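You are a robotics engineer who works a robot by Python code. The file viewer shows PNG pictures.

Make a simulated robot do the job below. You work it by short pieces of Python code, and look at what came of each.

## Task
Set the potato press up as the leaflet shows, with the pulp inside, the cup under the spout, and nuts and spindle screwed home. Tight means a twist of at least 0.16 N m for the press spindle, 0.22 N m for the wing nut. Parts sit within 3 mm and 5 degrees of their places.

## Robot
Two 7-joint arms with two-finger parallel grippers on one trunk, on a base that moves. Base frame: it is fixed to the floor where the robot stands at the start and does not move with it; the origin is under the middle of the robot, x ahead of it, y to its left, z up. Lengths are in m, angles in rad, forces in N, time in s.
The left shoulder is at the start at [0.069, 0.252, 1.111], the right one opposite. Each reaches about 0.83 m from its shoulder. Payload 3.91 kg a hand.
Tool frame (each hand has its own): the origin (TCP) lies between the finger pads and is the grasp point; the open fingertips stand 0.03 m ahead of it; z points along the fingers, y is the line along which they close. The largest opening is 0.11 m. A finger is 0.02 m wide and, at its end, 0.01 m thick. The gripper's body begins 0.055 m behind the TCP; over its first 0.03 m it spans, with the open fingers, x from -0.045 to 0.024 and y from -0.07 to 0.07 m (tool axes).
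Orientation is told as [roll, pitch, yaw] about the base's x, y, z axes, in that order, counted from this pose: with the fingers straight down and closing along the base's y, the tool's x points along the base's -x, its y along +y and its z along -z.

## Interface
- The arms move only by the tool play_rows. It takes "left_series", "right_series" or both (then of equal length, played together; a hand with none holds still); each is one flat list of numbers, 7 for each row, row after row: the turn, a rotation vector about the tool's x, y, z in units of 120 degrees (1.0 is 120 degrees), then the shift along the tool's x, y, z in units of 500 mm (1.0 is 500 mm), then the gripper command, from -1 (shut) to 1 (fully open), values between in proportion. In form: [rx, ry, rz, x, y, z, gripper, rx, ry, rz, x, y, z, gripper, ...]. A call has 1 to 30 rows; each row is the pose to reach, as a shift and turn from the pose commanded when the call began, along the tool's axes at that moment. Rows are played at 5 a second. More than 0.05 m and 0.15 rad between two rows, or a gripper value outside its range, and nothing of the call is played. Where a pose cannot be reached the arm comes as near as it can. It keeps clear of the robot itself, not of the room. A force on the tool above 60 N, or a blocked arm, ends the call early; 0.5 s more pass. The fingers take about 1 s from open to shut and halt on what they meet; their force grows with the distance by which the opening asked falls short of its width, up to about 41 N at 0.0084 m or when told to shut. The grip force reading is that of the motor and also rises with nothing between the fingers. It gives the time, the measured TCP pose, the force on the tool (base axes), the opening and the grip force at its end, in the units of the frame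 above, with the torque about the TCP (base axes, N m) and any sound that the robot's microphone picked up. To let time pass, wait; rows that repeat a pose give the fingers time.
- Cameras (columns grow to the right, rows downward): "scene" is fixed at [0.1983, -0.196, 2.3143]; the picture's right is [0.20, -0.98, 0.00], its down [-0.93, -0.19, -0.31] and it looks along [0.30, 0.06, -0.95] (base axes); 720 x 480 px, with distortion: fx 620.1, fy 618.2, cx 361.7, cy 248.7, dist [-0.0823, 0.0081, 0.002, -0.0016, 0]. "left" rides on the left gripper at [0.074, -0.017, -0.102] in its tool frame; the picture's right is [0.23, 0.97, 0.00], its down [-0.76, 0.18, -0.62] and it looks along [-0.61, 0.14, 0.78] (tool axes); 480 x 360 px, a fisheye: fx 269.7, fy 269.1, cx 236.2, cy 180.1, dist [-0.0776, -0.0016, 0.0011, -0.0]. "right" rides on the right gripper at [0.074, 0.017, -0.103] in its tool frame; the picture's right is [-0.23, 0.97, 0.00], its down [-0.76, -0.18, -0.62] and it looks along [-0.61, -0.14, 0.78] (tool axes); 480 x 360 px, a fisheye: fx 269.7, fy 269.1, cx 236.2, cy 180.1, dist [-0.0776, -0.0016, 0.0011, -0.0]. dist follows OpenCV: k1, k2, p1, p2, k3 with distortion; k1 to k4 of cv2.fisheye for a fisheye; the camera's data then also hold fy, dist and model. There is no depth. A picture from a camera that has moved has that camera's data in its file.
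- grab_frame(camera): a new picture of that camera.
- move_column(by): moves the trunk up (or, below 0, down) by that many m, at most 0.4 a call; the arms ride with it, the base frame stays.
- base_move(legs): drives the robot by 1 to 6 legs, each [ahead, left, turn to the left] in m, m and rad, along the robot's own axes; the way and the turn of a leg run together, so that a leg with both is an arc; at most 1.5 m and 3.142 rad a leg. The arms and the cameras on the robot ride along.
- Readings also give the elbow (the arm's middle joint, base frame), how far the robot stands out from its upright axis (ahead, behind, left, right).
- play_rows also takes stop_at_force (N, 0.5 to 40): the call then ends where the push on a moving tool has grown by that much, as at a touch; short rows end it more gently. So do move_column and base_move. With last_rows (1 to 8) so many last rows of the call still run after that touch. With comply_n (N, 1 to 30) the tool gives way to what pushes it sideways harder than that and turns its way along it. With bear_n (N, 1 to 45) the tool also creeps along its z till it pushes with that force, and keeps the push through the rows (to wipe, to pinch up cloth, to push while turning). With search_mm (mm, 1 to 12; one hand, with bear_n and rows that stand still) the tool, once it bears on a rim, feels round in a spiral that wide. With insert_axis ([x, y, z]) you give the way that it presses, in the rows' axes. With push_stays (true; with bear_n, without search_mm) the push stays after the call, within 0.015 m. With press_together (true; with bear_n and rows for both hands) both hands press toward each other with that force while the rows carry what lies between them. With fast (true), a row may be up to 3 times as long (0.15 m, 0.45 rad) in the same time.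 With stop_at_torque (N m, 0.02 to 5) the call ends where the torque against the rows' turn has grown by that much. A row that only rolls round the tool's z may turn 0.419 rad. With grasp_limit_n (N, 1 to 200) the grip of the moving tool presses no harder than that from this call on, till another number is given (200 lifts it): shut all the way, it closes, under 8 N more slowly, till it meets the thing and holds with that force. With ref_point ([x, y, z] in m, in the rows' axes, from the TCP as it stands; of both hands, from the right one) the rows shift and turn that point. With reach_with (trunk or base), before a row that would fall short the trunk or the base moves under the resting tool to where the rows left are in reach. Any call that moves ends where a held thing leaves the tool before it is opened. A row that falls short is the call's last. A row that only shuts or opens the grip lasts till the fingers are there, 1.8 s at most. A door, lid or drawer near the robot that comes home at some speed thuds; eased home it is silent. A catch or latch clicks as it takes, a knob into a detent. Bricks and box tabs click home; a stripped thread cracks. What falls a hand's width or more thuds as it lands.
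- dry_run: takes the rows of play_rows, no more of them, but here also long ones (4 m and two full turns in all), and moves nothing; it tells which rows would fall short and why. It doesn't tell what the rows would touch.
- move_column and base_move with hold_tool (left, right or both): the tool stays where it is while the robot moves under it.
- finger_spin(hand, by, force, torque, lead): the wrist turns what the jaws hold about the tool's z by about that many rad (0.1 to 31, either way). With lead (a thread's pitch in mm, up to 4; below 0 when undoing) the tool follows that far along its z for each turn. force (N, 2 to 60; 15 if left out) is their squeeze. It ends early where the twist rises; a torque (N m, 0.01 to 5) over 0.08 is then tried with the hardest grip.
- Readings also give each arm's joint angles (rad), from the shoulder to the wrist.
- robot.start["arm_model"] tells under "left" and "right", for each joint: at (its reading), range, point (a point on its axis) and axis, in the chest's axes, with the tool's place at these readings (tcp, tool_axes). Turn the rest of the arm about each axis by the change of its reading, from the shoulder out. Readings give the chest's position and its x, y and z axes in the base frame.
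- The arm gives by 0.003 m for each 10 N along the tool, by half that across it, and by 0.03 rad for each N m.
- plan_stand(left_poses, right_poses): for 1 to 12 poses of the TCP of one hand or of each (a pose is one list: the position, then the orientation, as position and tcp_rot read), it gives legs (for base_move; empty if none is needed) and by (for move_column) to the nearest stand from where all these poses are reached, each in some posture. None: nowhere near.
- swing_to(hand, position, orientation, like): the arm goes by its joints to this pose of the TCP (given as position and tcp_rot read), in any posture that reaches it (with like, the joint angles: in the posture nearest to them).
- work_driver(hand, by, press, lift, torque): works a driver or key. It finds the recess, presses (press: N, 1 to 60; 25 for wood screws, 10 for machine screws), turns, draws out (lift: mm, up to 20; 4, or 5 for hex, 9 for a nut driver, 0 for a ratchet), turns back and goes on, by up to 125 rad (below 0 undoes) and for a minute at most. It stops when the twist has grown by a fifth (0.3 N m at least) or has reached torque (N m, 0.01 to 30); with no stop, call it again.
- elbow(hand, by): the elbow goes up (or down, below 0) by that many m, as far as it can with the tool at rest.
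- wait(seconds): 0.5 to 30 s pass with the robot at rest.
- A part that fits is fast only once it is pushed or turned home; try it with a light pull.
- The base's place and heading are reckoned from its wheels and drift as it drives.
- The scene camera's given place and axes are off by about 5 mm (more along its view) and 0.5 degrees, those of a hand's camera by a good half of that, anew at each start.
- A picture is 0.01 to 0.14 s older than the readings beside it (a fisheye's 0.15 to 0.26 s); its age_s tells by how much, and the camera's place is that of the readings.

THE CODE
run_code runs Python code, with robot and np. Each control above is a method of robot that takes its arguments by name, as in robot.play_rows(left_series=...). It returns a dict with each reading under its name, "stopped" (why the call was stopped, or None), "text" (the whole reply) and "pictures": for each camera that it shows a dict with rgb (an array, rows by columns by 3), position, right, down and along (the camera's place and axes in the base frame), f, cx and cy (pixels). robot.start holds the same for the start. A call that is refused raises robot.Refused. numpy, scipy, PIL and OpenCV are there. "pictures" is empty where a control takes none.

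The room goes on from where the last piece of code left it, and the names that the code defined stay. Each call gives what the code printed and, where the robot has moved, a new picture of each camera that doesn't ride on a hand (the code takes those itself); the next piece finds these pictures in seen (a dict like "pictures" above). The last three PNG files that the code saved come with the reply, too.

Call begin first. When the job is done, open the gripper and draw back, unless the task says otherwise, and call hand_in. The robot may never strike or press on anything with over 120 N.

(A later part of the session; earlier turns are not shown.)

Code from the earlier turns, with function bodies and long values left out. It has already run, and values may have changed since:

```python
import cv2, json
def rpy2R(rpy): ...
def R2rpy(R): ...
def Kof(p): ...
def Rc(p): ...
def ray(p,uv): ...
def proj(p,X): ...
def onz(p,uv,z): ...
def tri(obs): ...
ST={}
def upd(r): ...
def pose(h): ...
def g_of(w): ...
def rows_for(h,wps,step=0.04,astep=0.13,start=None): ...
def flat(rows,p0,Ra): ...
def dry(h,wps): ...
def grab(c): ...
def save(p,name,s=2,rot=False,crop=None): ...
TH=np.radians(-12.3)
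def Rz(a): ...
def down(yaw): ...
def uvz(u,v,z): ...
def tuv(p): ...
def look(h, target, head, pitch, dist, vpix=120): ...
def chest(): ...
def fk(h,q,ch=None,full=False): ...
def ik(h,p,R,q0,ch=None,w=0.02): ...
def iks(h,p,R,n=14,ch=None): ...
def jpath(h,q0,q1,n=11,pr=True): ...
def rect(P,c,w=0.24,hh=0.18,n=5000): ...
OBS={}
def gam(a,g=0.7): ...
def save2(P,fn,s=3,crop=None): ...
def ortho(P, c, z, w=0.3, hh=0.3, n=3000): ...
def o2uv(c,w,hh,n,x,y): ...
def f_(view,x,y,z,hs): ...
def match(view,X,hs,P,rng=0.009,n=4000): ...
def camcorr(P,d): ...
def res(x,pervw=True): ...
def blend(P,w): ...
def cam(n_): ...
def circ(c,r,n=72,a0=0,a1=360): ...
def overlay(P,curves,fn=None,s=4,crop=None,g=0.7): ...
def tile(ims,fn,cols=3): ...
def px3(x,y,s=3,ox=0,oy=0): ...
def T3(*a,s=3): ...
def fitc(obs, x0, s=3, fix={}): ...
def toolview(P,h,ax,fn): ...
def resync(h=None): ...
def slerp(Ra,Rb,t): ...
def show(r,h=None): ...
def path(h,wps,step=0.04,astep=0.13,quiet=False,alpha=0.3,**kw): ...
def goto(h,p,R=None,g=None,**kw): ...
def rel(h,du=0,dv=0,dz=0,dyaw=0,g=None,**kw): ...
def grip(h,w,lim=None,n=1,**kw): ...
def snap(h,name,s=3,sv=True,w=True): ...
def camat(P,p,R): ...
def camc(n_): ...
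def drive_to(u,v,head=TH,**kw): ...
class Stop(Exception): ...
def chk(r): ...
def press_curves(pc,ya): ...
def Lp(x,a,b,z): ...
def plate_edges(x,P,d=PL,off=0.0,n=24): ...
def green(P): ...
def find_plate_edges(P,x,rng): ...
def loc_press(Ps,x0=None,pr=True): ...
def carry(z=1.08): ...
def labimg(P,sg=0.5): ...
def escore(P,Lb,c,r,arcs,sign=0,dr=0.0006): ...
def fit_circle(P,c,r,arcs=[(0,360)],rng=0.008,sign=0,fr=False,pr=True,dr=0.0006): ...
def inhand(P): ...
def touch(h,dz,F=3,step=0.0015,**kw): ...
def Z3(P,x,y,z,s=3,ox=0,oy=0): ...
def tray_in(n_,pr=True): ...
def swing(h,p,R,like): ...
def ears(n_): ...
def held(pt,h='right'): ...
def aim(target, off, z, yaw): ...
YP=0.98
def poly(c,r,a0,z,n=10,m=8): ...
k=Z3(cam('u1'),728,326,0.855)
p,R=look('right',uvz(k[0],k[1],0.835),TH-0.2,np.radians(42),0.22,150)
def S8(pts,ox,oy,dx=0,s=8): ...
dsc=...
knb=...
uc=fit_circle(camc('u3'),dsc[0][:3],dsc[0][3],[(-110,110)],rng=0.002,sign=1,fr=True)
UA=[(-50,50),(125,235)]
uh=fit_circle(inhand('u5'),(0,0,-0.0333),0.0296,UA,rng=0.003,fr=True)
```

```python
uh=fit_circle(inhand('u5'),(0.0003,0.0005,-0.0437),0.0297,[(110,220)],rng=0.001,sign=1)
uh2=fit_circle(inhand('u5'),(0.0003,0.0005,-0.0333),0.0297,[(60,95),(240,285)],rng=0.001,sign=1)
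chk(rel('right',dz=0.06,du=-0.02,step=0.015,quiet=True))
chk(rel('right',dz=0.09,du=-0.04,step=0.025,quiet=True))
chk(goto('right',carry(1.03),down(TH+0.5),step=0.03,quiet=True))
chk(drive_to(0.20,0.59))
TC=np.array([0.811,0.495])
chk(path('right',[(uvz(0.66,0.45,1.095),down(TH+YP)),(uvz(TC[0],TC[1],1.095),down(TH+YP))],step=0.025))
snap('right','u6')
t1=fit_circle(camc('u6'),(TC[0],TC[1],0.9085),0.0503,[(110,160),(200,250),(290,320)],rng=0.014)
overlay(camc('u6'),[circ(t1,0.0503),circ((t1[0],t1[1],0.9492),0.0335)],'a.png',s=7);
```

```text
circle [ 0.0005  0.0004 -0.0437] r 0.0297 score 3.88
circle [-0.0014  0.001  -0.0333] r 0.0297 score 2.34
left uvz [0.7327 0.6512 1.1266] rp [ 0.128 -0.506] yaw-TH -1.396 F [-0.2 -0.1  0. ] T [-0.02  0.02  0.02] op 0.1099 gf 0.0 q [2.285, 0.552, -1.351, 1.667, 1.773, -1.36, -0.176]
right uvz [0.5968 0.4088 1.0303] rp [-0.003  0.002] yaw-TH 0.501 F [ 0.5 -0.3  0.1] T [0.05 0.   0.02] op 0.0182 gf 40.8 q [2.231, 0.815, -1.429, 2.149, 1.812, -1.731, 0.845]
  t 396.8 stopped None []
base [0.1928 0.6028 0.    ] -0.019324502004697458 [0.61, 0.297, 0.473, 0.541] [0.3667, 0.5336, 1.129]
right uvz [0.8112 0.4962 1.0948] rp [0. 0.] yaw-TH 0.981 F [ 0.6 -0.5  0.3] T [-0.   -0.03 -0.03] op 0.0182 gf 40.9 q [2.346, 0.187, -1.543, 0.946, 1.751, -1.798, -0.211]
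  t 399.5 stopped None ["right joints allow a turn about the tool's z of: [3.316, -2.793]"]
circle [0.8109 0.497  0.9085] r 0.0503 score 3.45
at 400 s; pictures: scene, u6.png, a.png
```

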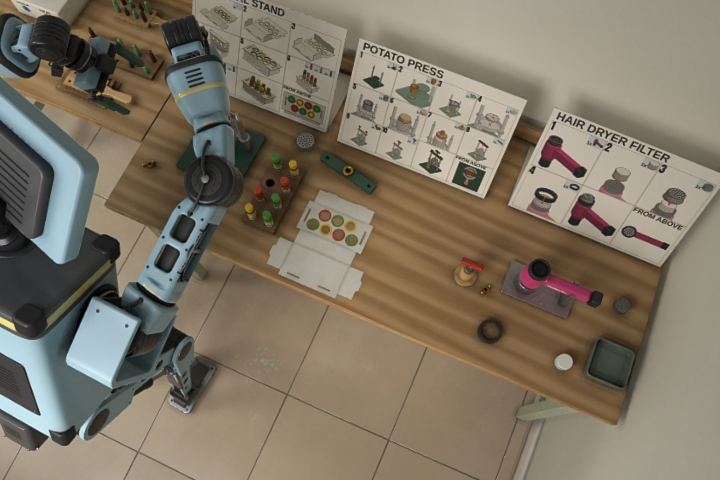

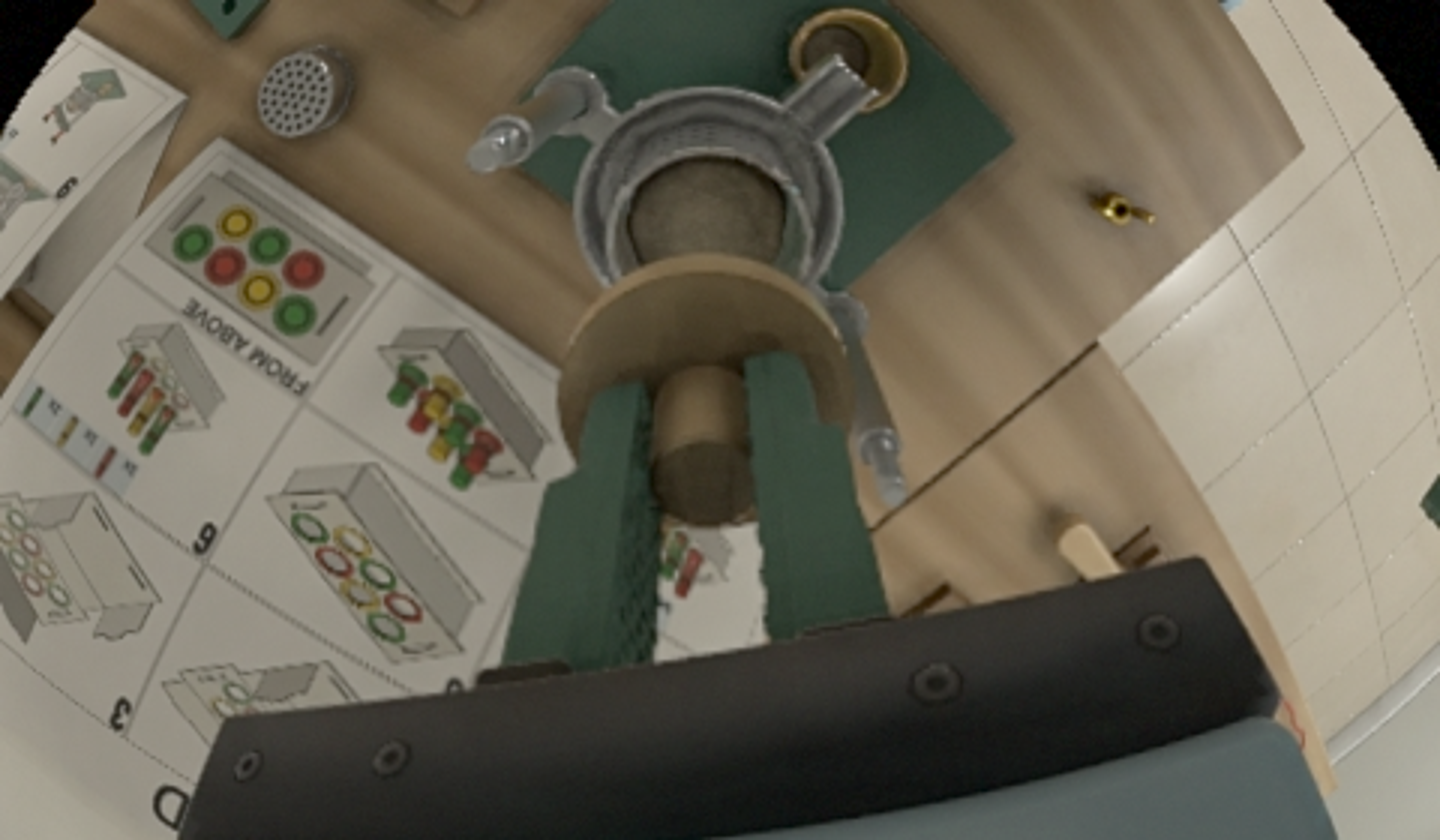

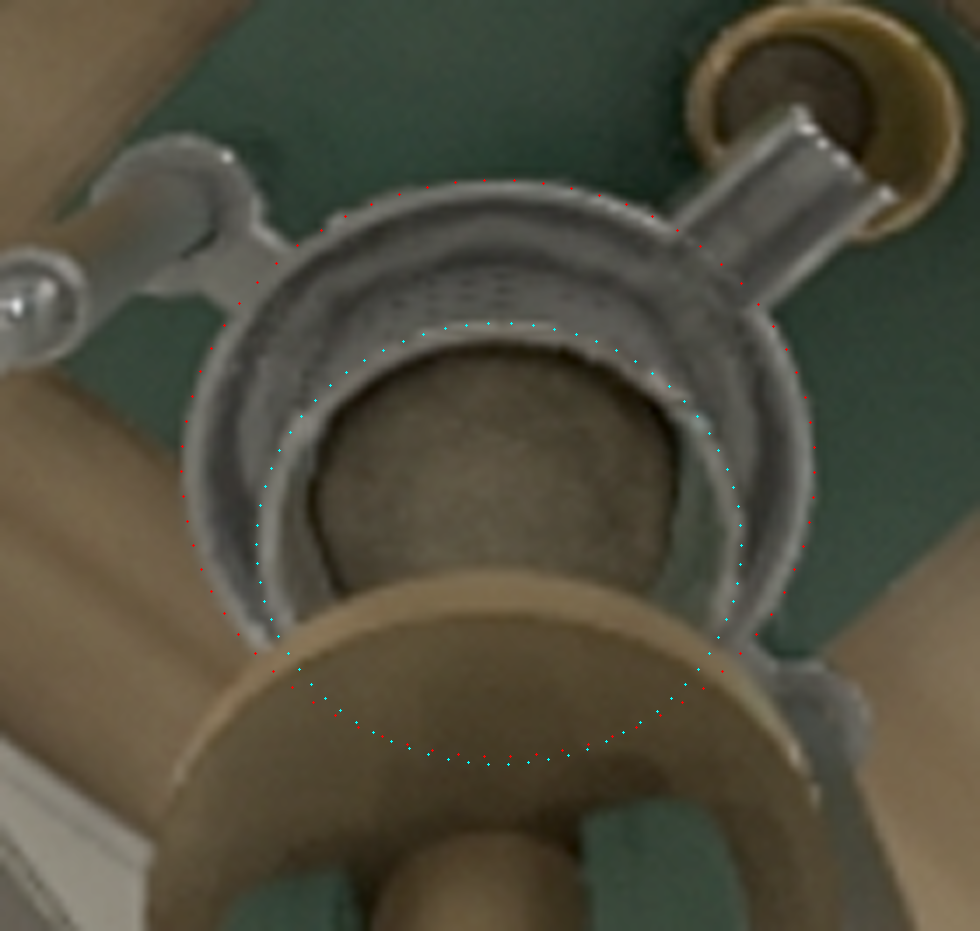

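```python
uh=fit_circle(inhand('u6'),(0.0003,0.0005,-0.0437),0.0297,[(110,220)],rng=0.001)
chk(goto('right',aim(t1,uh,1.06,YP),down(TH+YP),alpha=0,step=0.015,quiet=True))
chk(goto('right',aim(t1,uh,0.998,YP),down(TH+YP),step=0.008,alpha=0))
snap('right','u7',sv=False)
t2=fit_circle(camc('u7'),t1,0.0502,[(110,160),(200,250),(285,310)],rng=0.002,fr=True)
k2=fit_circle(camc('u7'),(t2[0],t2[1],0.9492),0.0306,[(170,300)],rng=0.001,sign=-1)
print(held(uh))
overlay(camc('u7'),[circ(t2,0.0502),circ(k2,0.0306),circ(held(uh),0.0297)],'a.png',s=8,crop=(160,35,320,180));
```

```text
circle [ 0.0005  0.0004 -0.0437] r 0.0297 score 3.25
right uvz [0.8084 0.497  0.9969] rp [-0.001  0.003] yaw-TH 0.983 F [-0.2  0.2  0. ] T [-0.01  0.04  0.  ] op 0.0182 gf 41.0 q [2.173, 0.251, -1.578, 1.105, 1.662, -1.642, -0.14]
  t 403.2 stopped None ["right joints allow a turn about the tool's z of: [3.142, -2.793]"]
circle [0.812  0.4977 0.9085] r 0.0503 score 3.92
circle [0.8121 0.4966 0.9492] r 0.0306 score 2.99
[0.8109 0.497  0.9543]
at 404 s; pictures: scene, a.png
```

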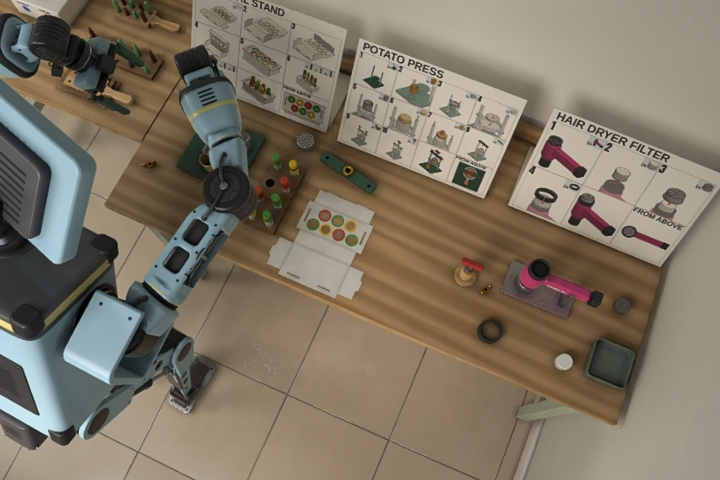

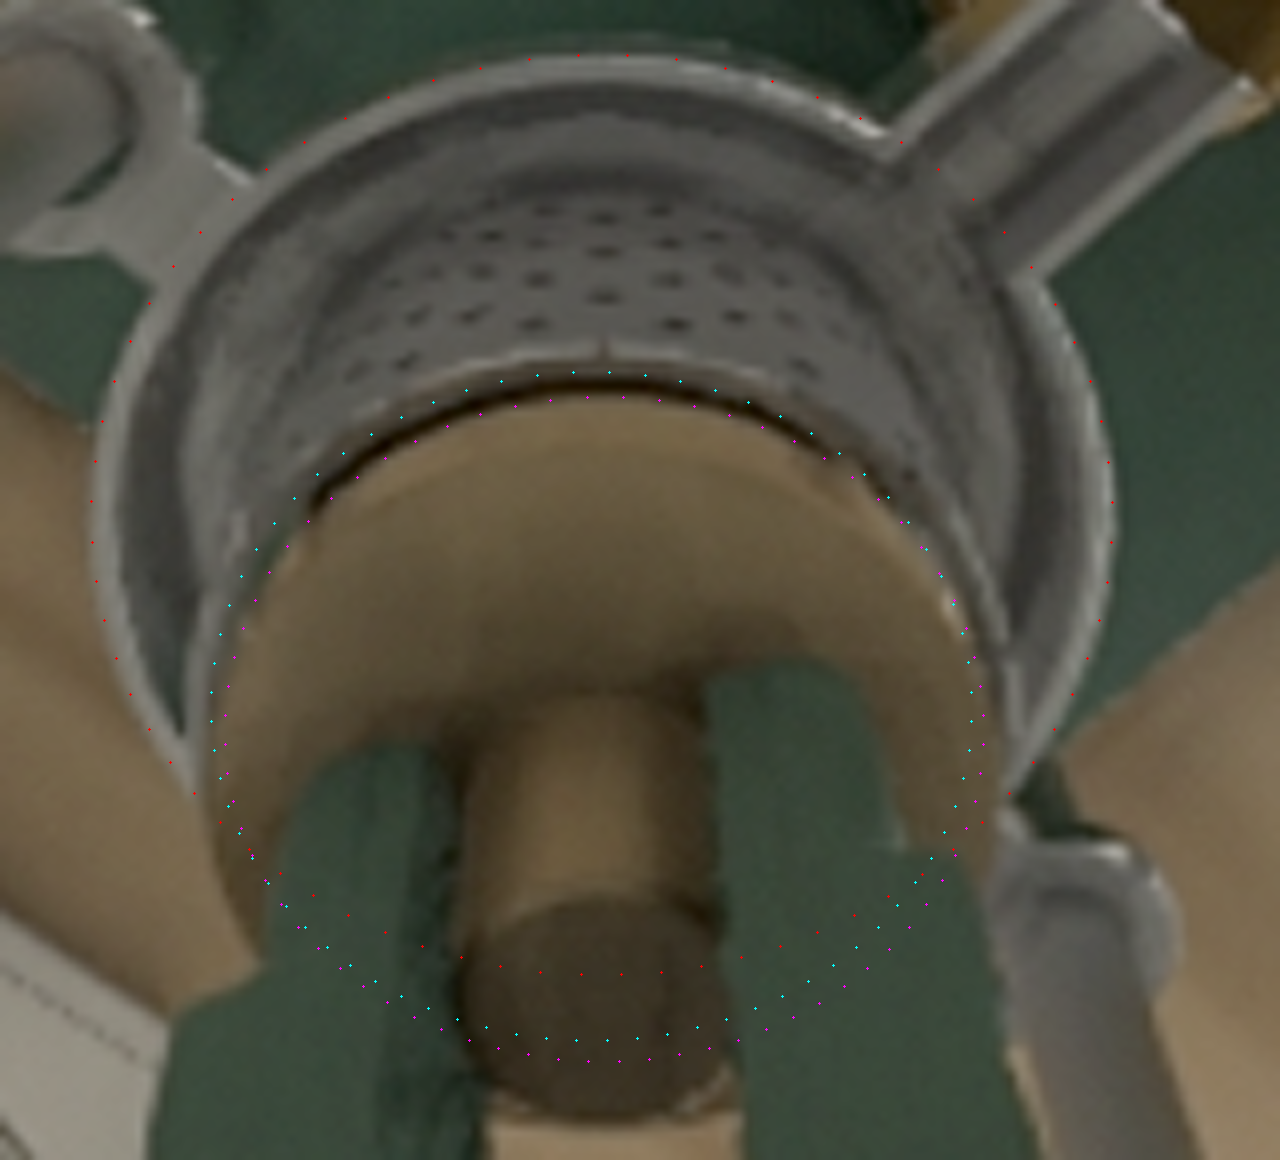

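```python
rel('right',du=0.001,dv=0.0005,quiet=True)
r=touch('right',-0.032,F=4,step=0.0012)
snap('right','u8',sv=False);snap('left','l9',sv=False);save2(OBS['u8'],'a.png',6,(140,35,330,200));save2(OBS['l9'],'b.png',6,(140,30,300,190))
```

```text
right uvz [0.8109 0.4966 0.9767] rp [0.001 0.003] yaw-TH 0.983 F [-0.6 -0.1  0.3] T [0.01 0.   0.01] op 0.0182 gf 40.8 q [2.164, 0.253, -1.616, 1.11, 1.669, -1.6, -0.14]
  t 408.8 stopped stopped in row 21 (right hand): the force on the tool changed by as much as was asked; the commanded pose now lies on the row's line, as far along as the tool got ["right joints allow a turn about the tool's z of: [3.142, -2.793]", "stopped in row 21 (right hand): the force on the tool changed by as much as was asked; the commanded pose now lies on the row's line, as far along as the tool got"]
at 410 s; pictures: scene, a.png, b.png
```

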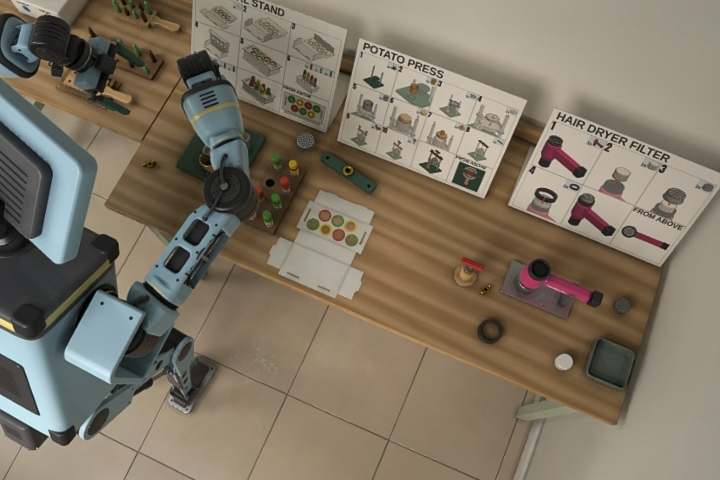

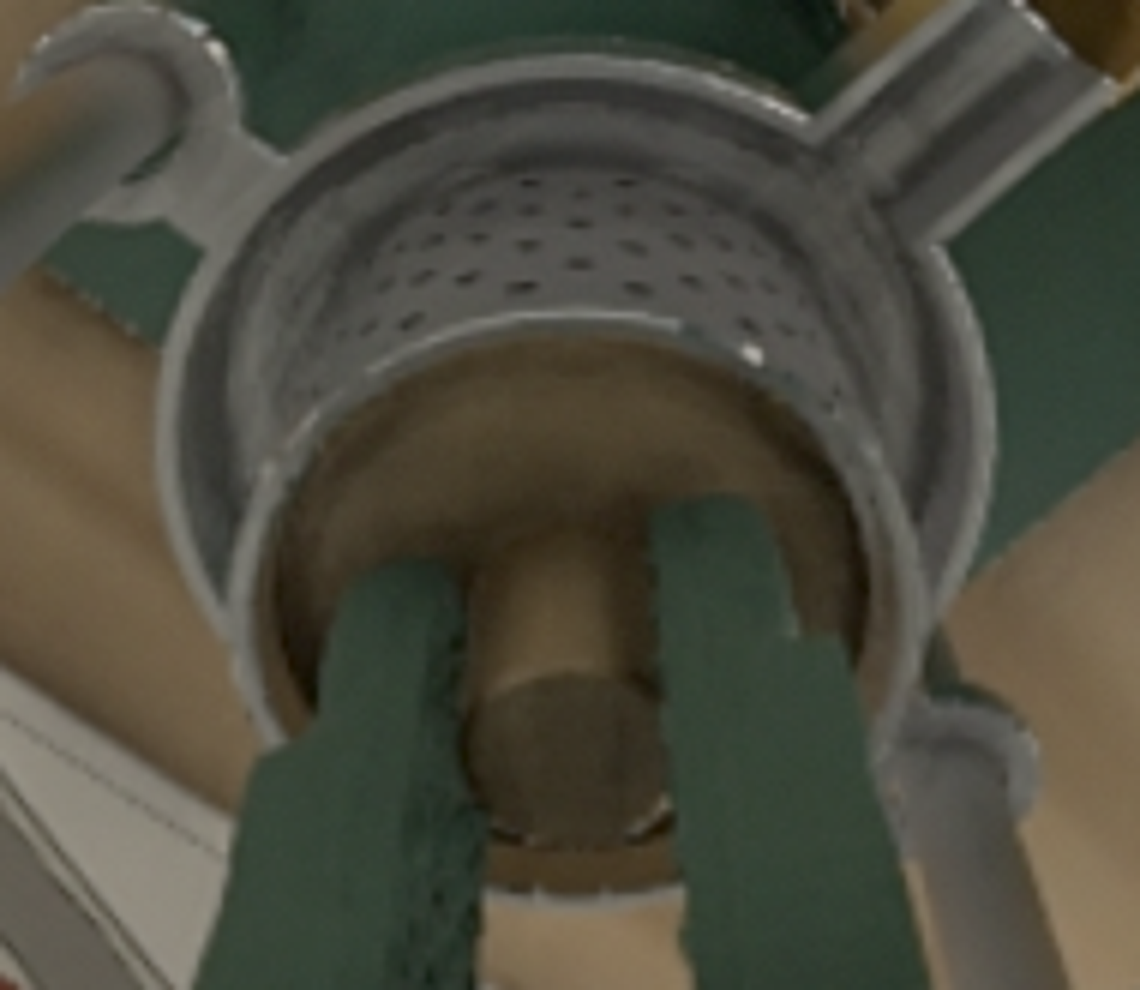

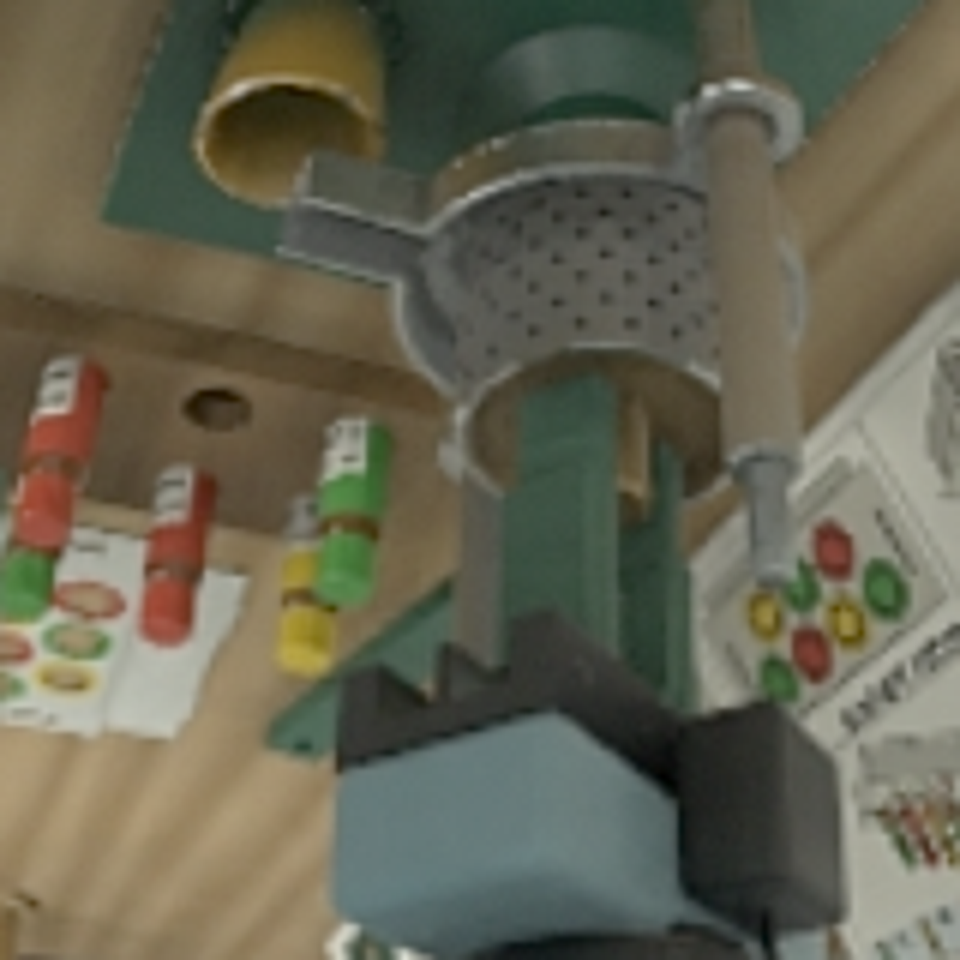

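```python
ims=[]
for n_,c in(('cal8',(0.6934,-0.054)),('cup4',(0.6934-0.005,-0.054-0.004)),('tray7',(0.6934-0.006,-0.054-0.005)),('cal6',(0.6934,-0.054)),('p2',(0.695,-0.0555)),('tray3',(0.6934,-0.054))):
    P=cam(n_);m_=proj(P,uvz(c[0],c[1],0.835)).astype(int);x0=int(np.clip(m_[0]-45,0,390));y0=int(np.clip(m_[1]-45,0,270))
    ims.append(overlay(P,[circ((c[0],c[1],0.82),0.0272,36),circ((c[0],c[1],0.8445),0.0272,36),circ((c[0],c[1],0.85),0.0272,36)],s=7,crop=(x0,y0,x0+90,y0+90),g=0.55))
tile(ims,'a.png',3)
tile([overlay(cam('l8'),[circ((0.8104,0.4939,0.9492),0.0335),circ((0.8104,0.4939,0.927),0.0272),circ((0.8104,0.4939,0.933),0.0272)],s=12,crop=(185,80,265,140),g=0.55),overlay(camc('u6'),[circ((t1[0],t1[1],0.927),0.0272),circ((t1[0],t1[1],0.933),0.0272)],s=12,crop=(195,35,275,95),g=0.55)],'b.png',2)
```

```text
at 410 s; pictures: a.png, b.png
```

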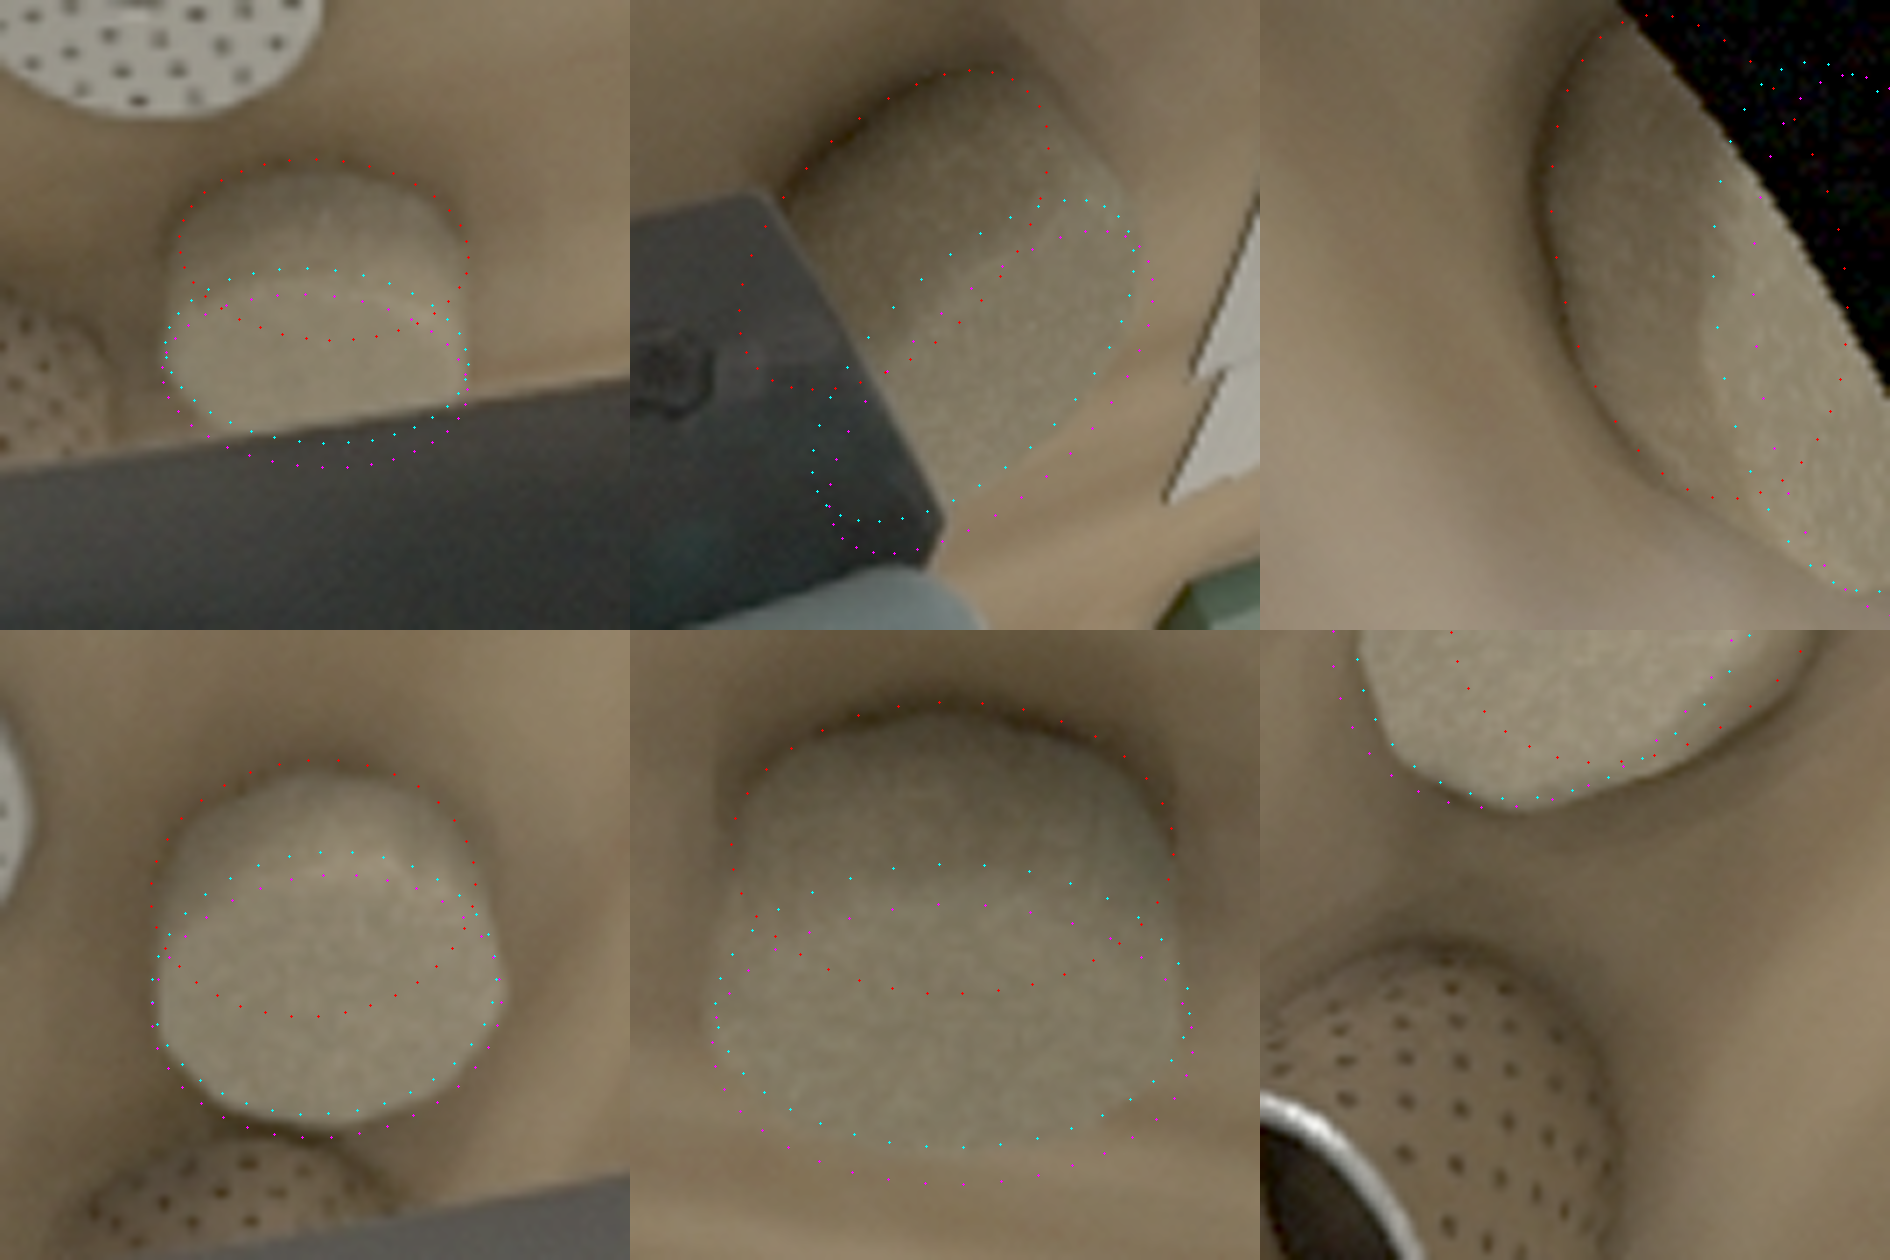

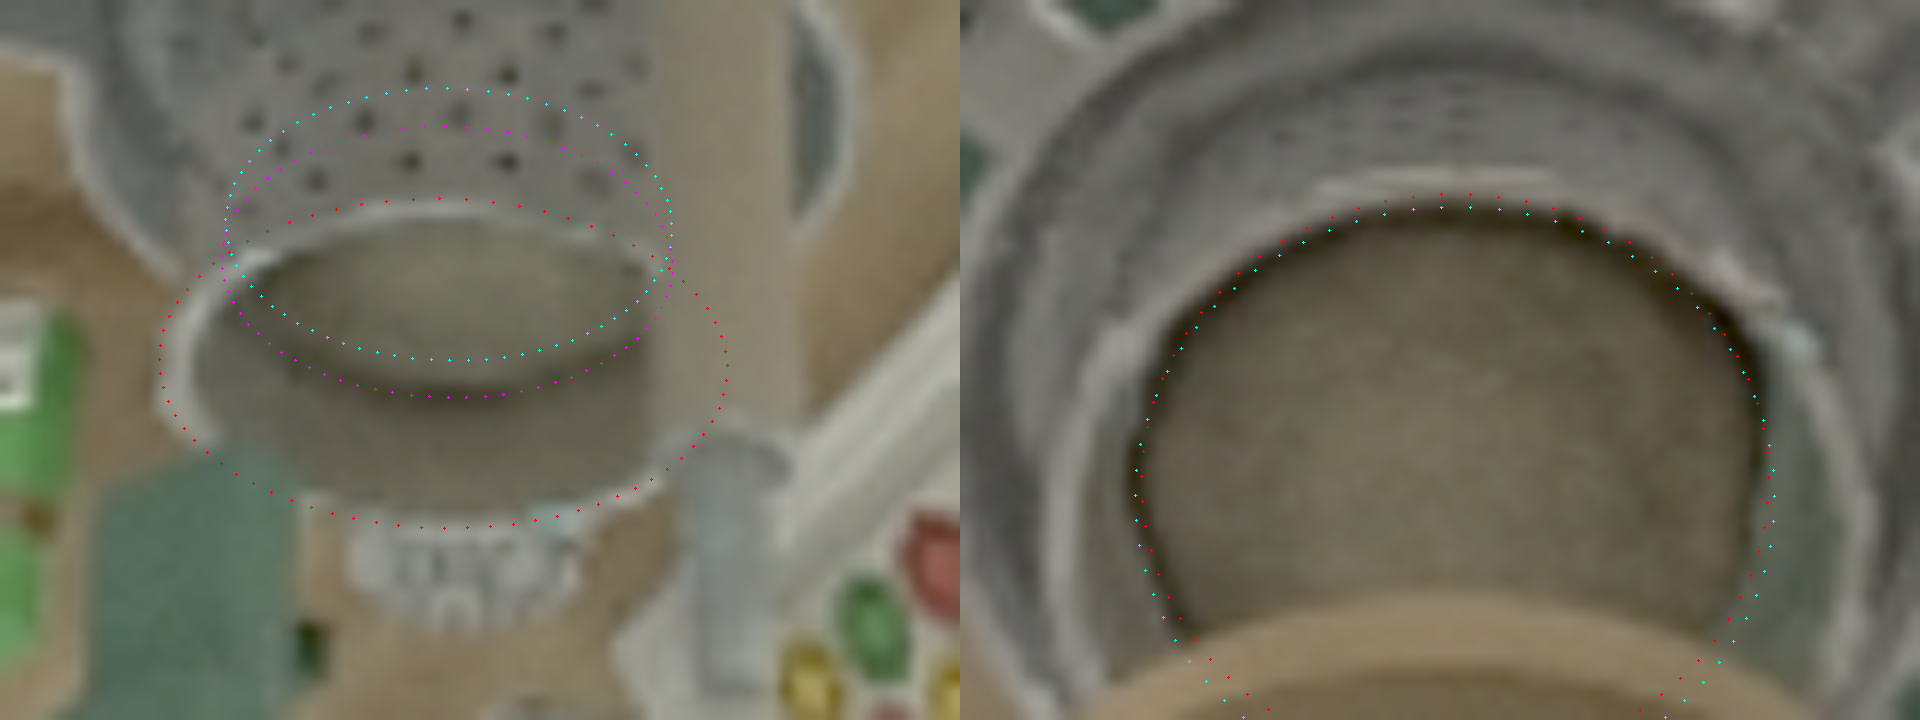

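```python
for i in range(4):
    r=rel('right',dz=-0.001,step=0.001,quiet=True);r=upd(robot.wait(seconds=0.6));print(tuv(np.array(r['right_position'])),tuv(np.array(r['right_contact_force'])).round(1),tuv(np.array(r['right_torque'])).round(2),r['right_joint angles'])
    if r['right_contact_force'][2]>9: break
```

```text
[0.8111 0.4964 0.9767] [0.5 0.6 2.2] [0.03 0.02 0.02] [2.164, 0.253, -1.614, 1.108, 1.669, -1.599, -0.14]
[0.811  0.4964 0.9766] [-0.1  0.9  4. ] [-0.04  0.03 -0.02] [2.164, 0.253, -1.614, 1.108, 1.667, -1.599, -0.14]
[0.811  0.4964 0.9766] [0.4 0.5 5.6] [0.   0.03 0.  ] [2.162, 0.253, -1.614, 1.108, 1.667, -1.599, -0.14]
[0.8109 0.4963 0.9766] [-0.4 -0.4  8.2] [ 0.02  0.07 -0.01] [2.162, 0.253, -1.614, 1.108, 1.667, -1.599, -0.14]
at 413 s; pictures: scene
```

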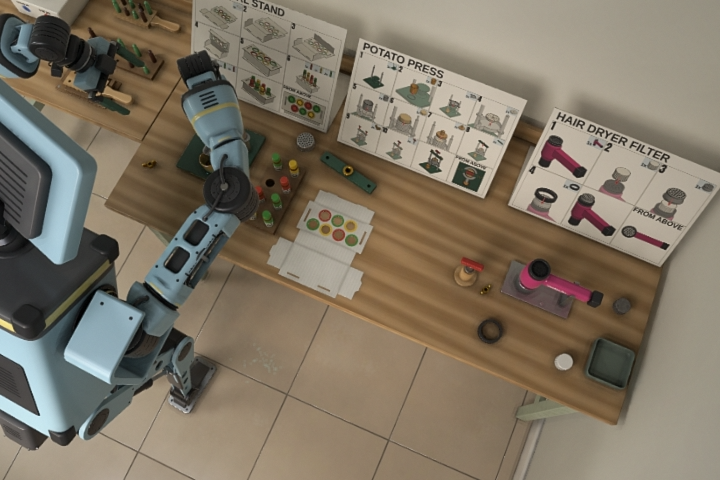

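```python
rel('right',dz=0.0035,step=0.002,quiet=True)
grip('right',0.029)
chk(rel('right',dz=0.045,step=0.008,quiet=True))
grip('right',0.08)
snap('right','u9',sv=False);snap('left','l10',sv=False)
t3=fit_circle(camc('u9'),t2,0.0502,[(110,160),(200,250),(285,310)],rng=0.002,fr=True)
tile([overlay(camc('u9'),[circ((t3[0],t3[1],0.9492),0.0335),circ((t3[0],t3[1],0.9435),0.0297),circ((t3[0],t3[1],0.969),0.01,24)],s=7,crop=(170,40,305,175)),overlay(cam('l10'),[circ((t3[0],t3[1],0.9492),0.0335),circ((t3[0],t3[1],0.9435),0.0297),circ((t3[0],t3[1],0.969),0.01,24)],s=9,crop=(190,45,295,150))],'a.png',2)
chk(rel('right',dz=0.06,step=0.02,quiet=True))
```

```text
right uvz [0.8113 0.4969 0.9759] rp [0.001 0.001] yaw-TH 0.981 F [ 1.  -0.5  0.8] T [ 0.    0.   -0.01] op 0.0294 gf 0.1 q [2.161, 0.253, -1.614, 1.112, 1.665, -1.599, -0.138]
  t 414.6 stopped None ["right joints allow a turn about the tool's z of: [3.142, -2.793]"]
right uvz [0.8101 0.4959 1.0215] rp [ 0.001 -0.001] yaw-TH 0.981 F [ 0.2  0.4 -1.1] T [0.   0.   0.02] op 0.0802 gf 0.0 q [2.22, 0.241, -1.571, 1.075, 1.689, -1.679, -0.154]
  t 416.9 stopped None ["right joints allow a turn about the tool's z of: [3.142, -2.793]"]
circle [0.8103 0.4979 0.9085] r 0.05 score 3.58
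at 419 s; pictures: scene, a.png
```

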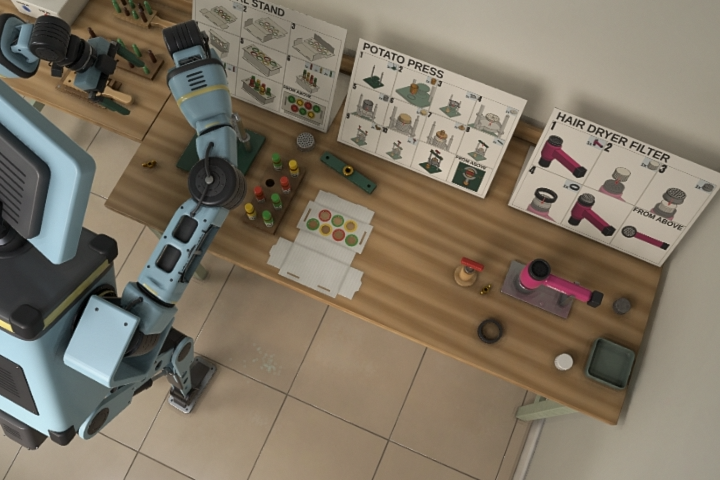

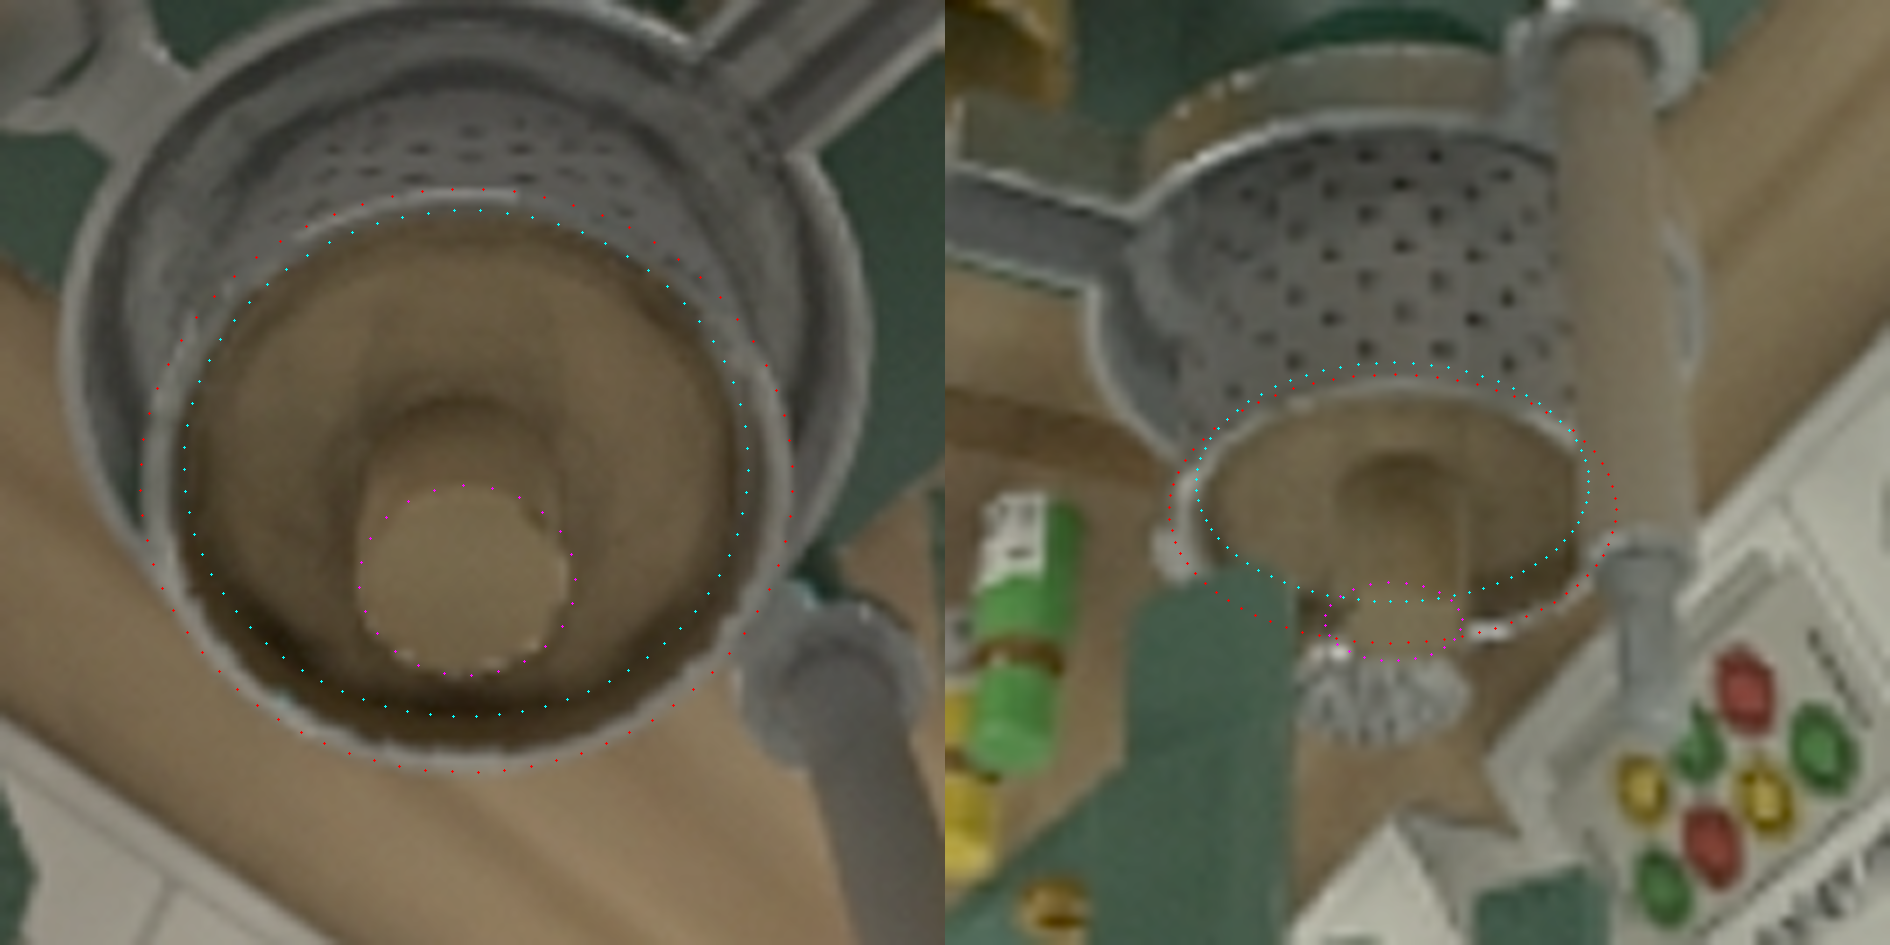

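```python
chk(goto('right',carry(1.08),down(TH+1.0),g=1.0,quiet=True))
chk(drive_to(0.22,0.36))
YBAR=np.pi/2-0.222
chk(path('right',[(uvz(0.80,0.16,1.03),down(TH+YBAR)),(uvz(0.862,0.165,0.95),down(TH+YBAR))],step=0.03))
snap('right','r1');
```

```text
left uvz [0.7616 0.4068 1.1275] rp [ 0.13  -0.507] yaw-TH -1.396 F [0.  0.3 0.6] T [-0.01  0.01  0.01] op 0.1099 gf 0.1 q [2.276, 0.553, -1.353, 1.669, 1.77, -1.356, -0.176]
right uvz [0.6193 0.1653 1.0799] rp [-0.002 -0.001] yaw-TH 0.997 F [-0.5 -0.1 -0.3] T [-0.05 -0.02  0.01] op 0.1102 gf 0.0 q [2.36, 0.798, -1.433, 2.103, 1.934, -1.759, 0.342]
  t 423.4 stopped None []
base [0.2197 0.3488 0.    ] -0.02032450200469743 [0.609, 0.296, 0.474, 0.536] [0.3407, 0.2876, 1.1313]
right uvz [0.8616 0.1653 0.9493] rp [0.004 0.   ] yaw-TH 1.347 F [-0.7  0.3 -0.7] T [-0.02 -0.02 -0.02] op 0.1102 gf 0.1 q [2.066, 0.384, -1.548, 1.065, 1.571, -1.602, -0.682]
  t 426.0 stopped None ["right joints allow a turn about the tool's z of: [3.665, -2.269]"]
at 426 s; pictures: scene, r1.png
```

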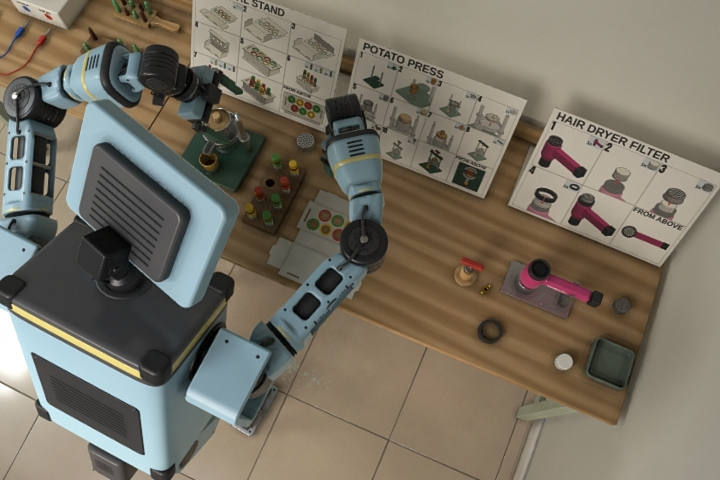

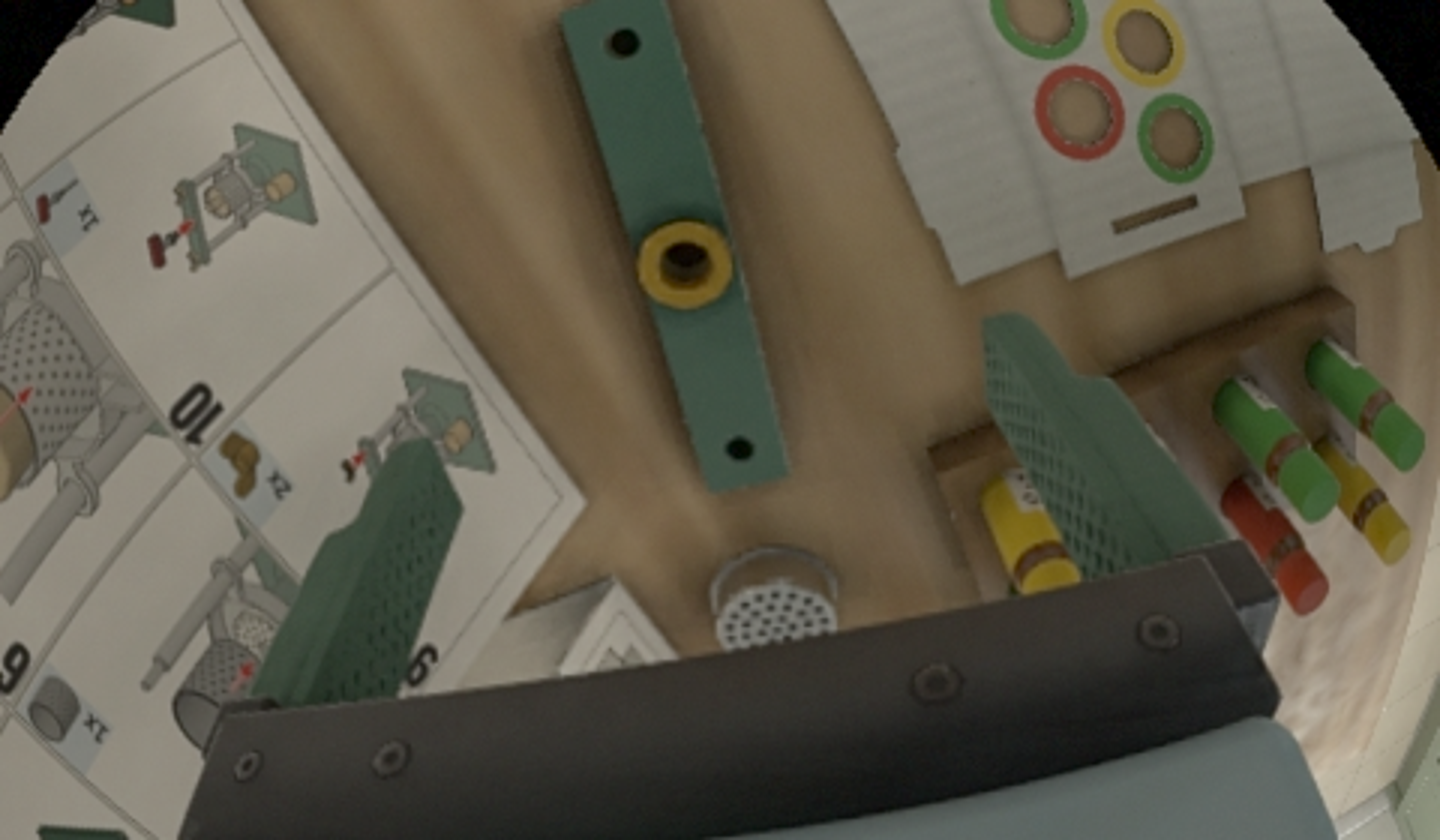

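```python
Pc=camc('r1')
ZB=0.8325
h1=fit_circle(Pc,Z3(Pc,622,43,ZB),0.0046,rng=0.001,fr=True,sign=-1,dr=0.0005)
h2=fit_circle(Pc,Z3(Pc,739,448,ZB),0.0046,rng=0.001,fr=True,sign=-1,dr=0.0005)
bu=fit_circle(Pc,Z3(Pc,685,266,0.838),0.0135,rng=0.001,fr=True)
bi_=fit_circle(Pc,bu,0.0075,rng=0.001,fr=True,sign=-1)
m=(h1+h2)/2;by=-np.arctan2(h2[0]-h1[0],h2[1]-h1[1]);print(m,by,np.linalg.norm(h1-h2))
print('corners',Z3(Pc,710,492,ZB),Z3(Pc,789,477,ZB),Z3(Pc,561,15,ZB))
chk(goto('right',uvz(m[0],m[1],0.885),down(TH+by+np.pi/2),g=g_of(0.05),step=0.015,alpha=0))
snap('right','r2');
```

```text
circle [0.8497 0.0932 0.8325] r 0.004 score 3.69
circle [0.8791 0.2258 0.8325] r 0.0042 score 3.41
circle [0.8653 0.1598 0.838 ] r 0.0133 score 3.90
circle [0.8652 0.16   0.838 ] r 0.0074 score 3.74
[0.8644 0.1595 0.8325] -0.21848280600963535 0.13591989064843926
corners [0.8954 0.2371 0.8325] [0.8691 0.2433 0.8325] [0.8605 0.0768 0.8325]
right uvz [0.8656 0.1589 0.8853] rp [ 0.003 -0.002] yaw-TH 1.347 F [ 0.6 -0.3  0.3] T [-0.05 -0.02  0.01] op 0.0497 gf 0.0 q [1.997, 0.382, -1.604, 1.04, 1.55, -1.491, -0.705]
  t 427.9 stopped None ["right joints allow a turn about the tool's z of: [3.665, -2.269]"]
at 428 s; pictures: scene, r2.png
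```

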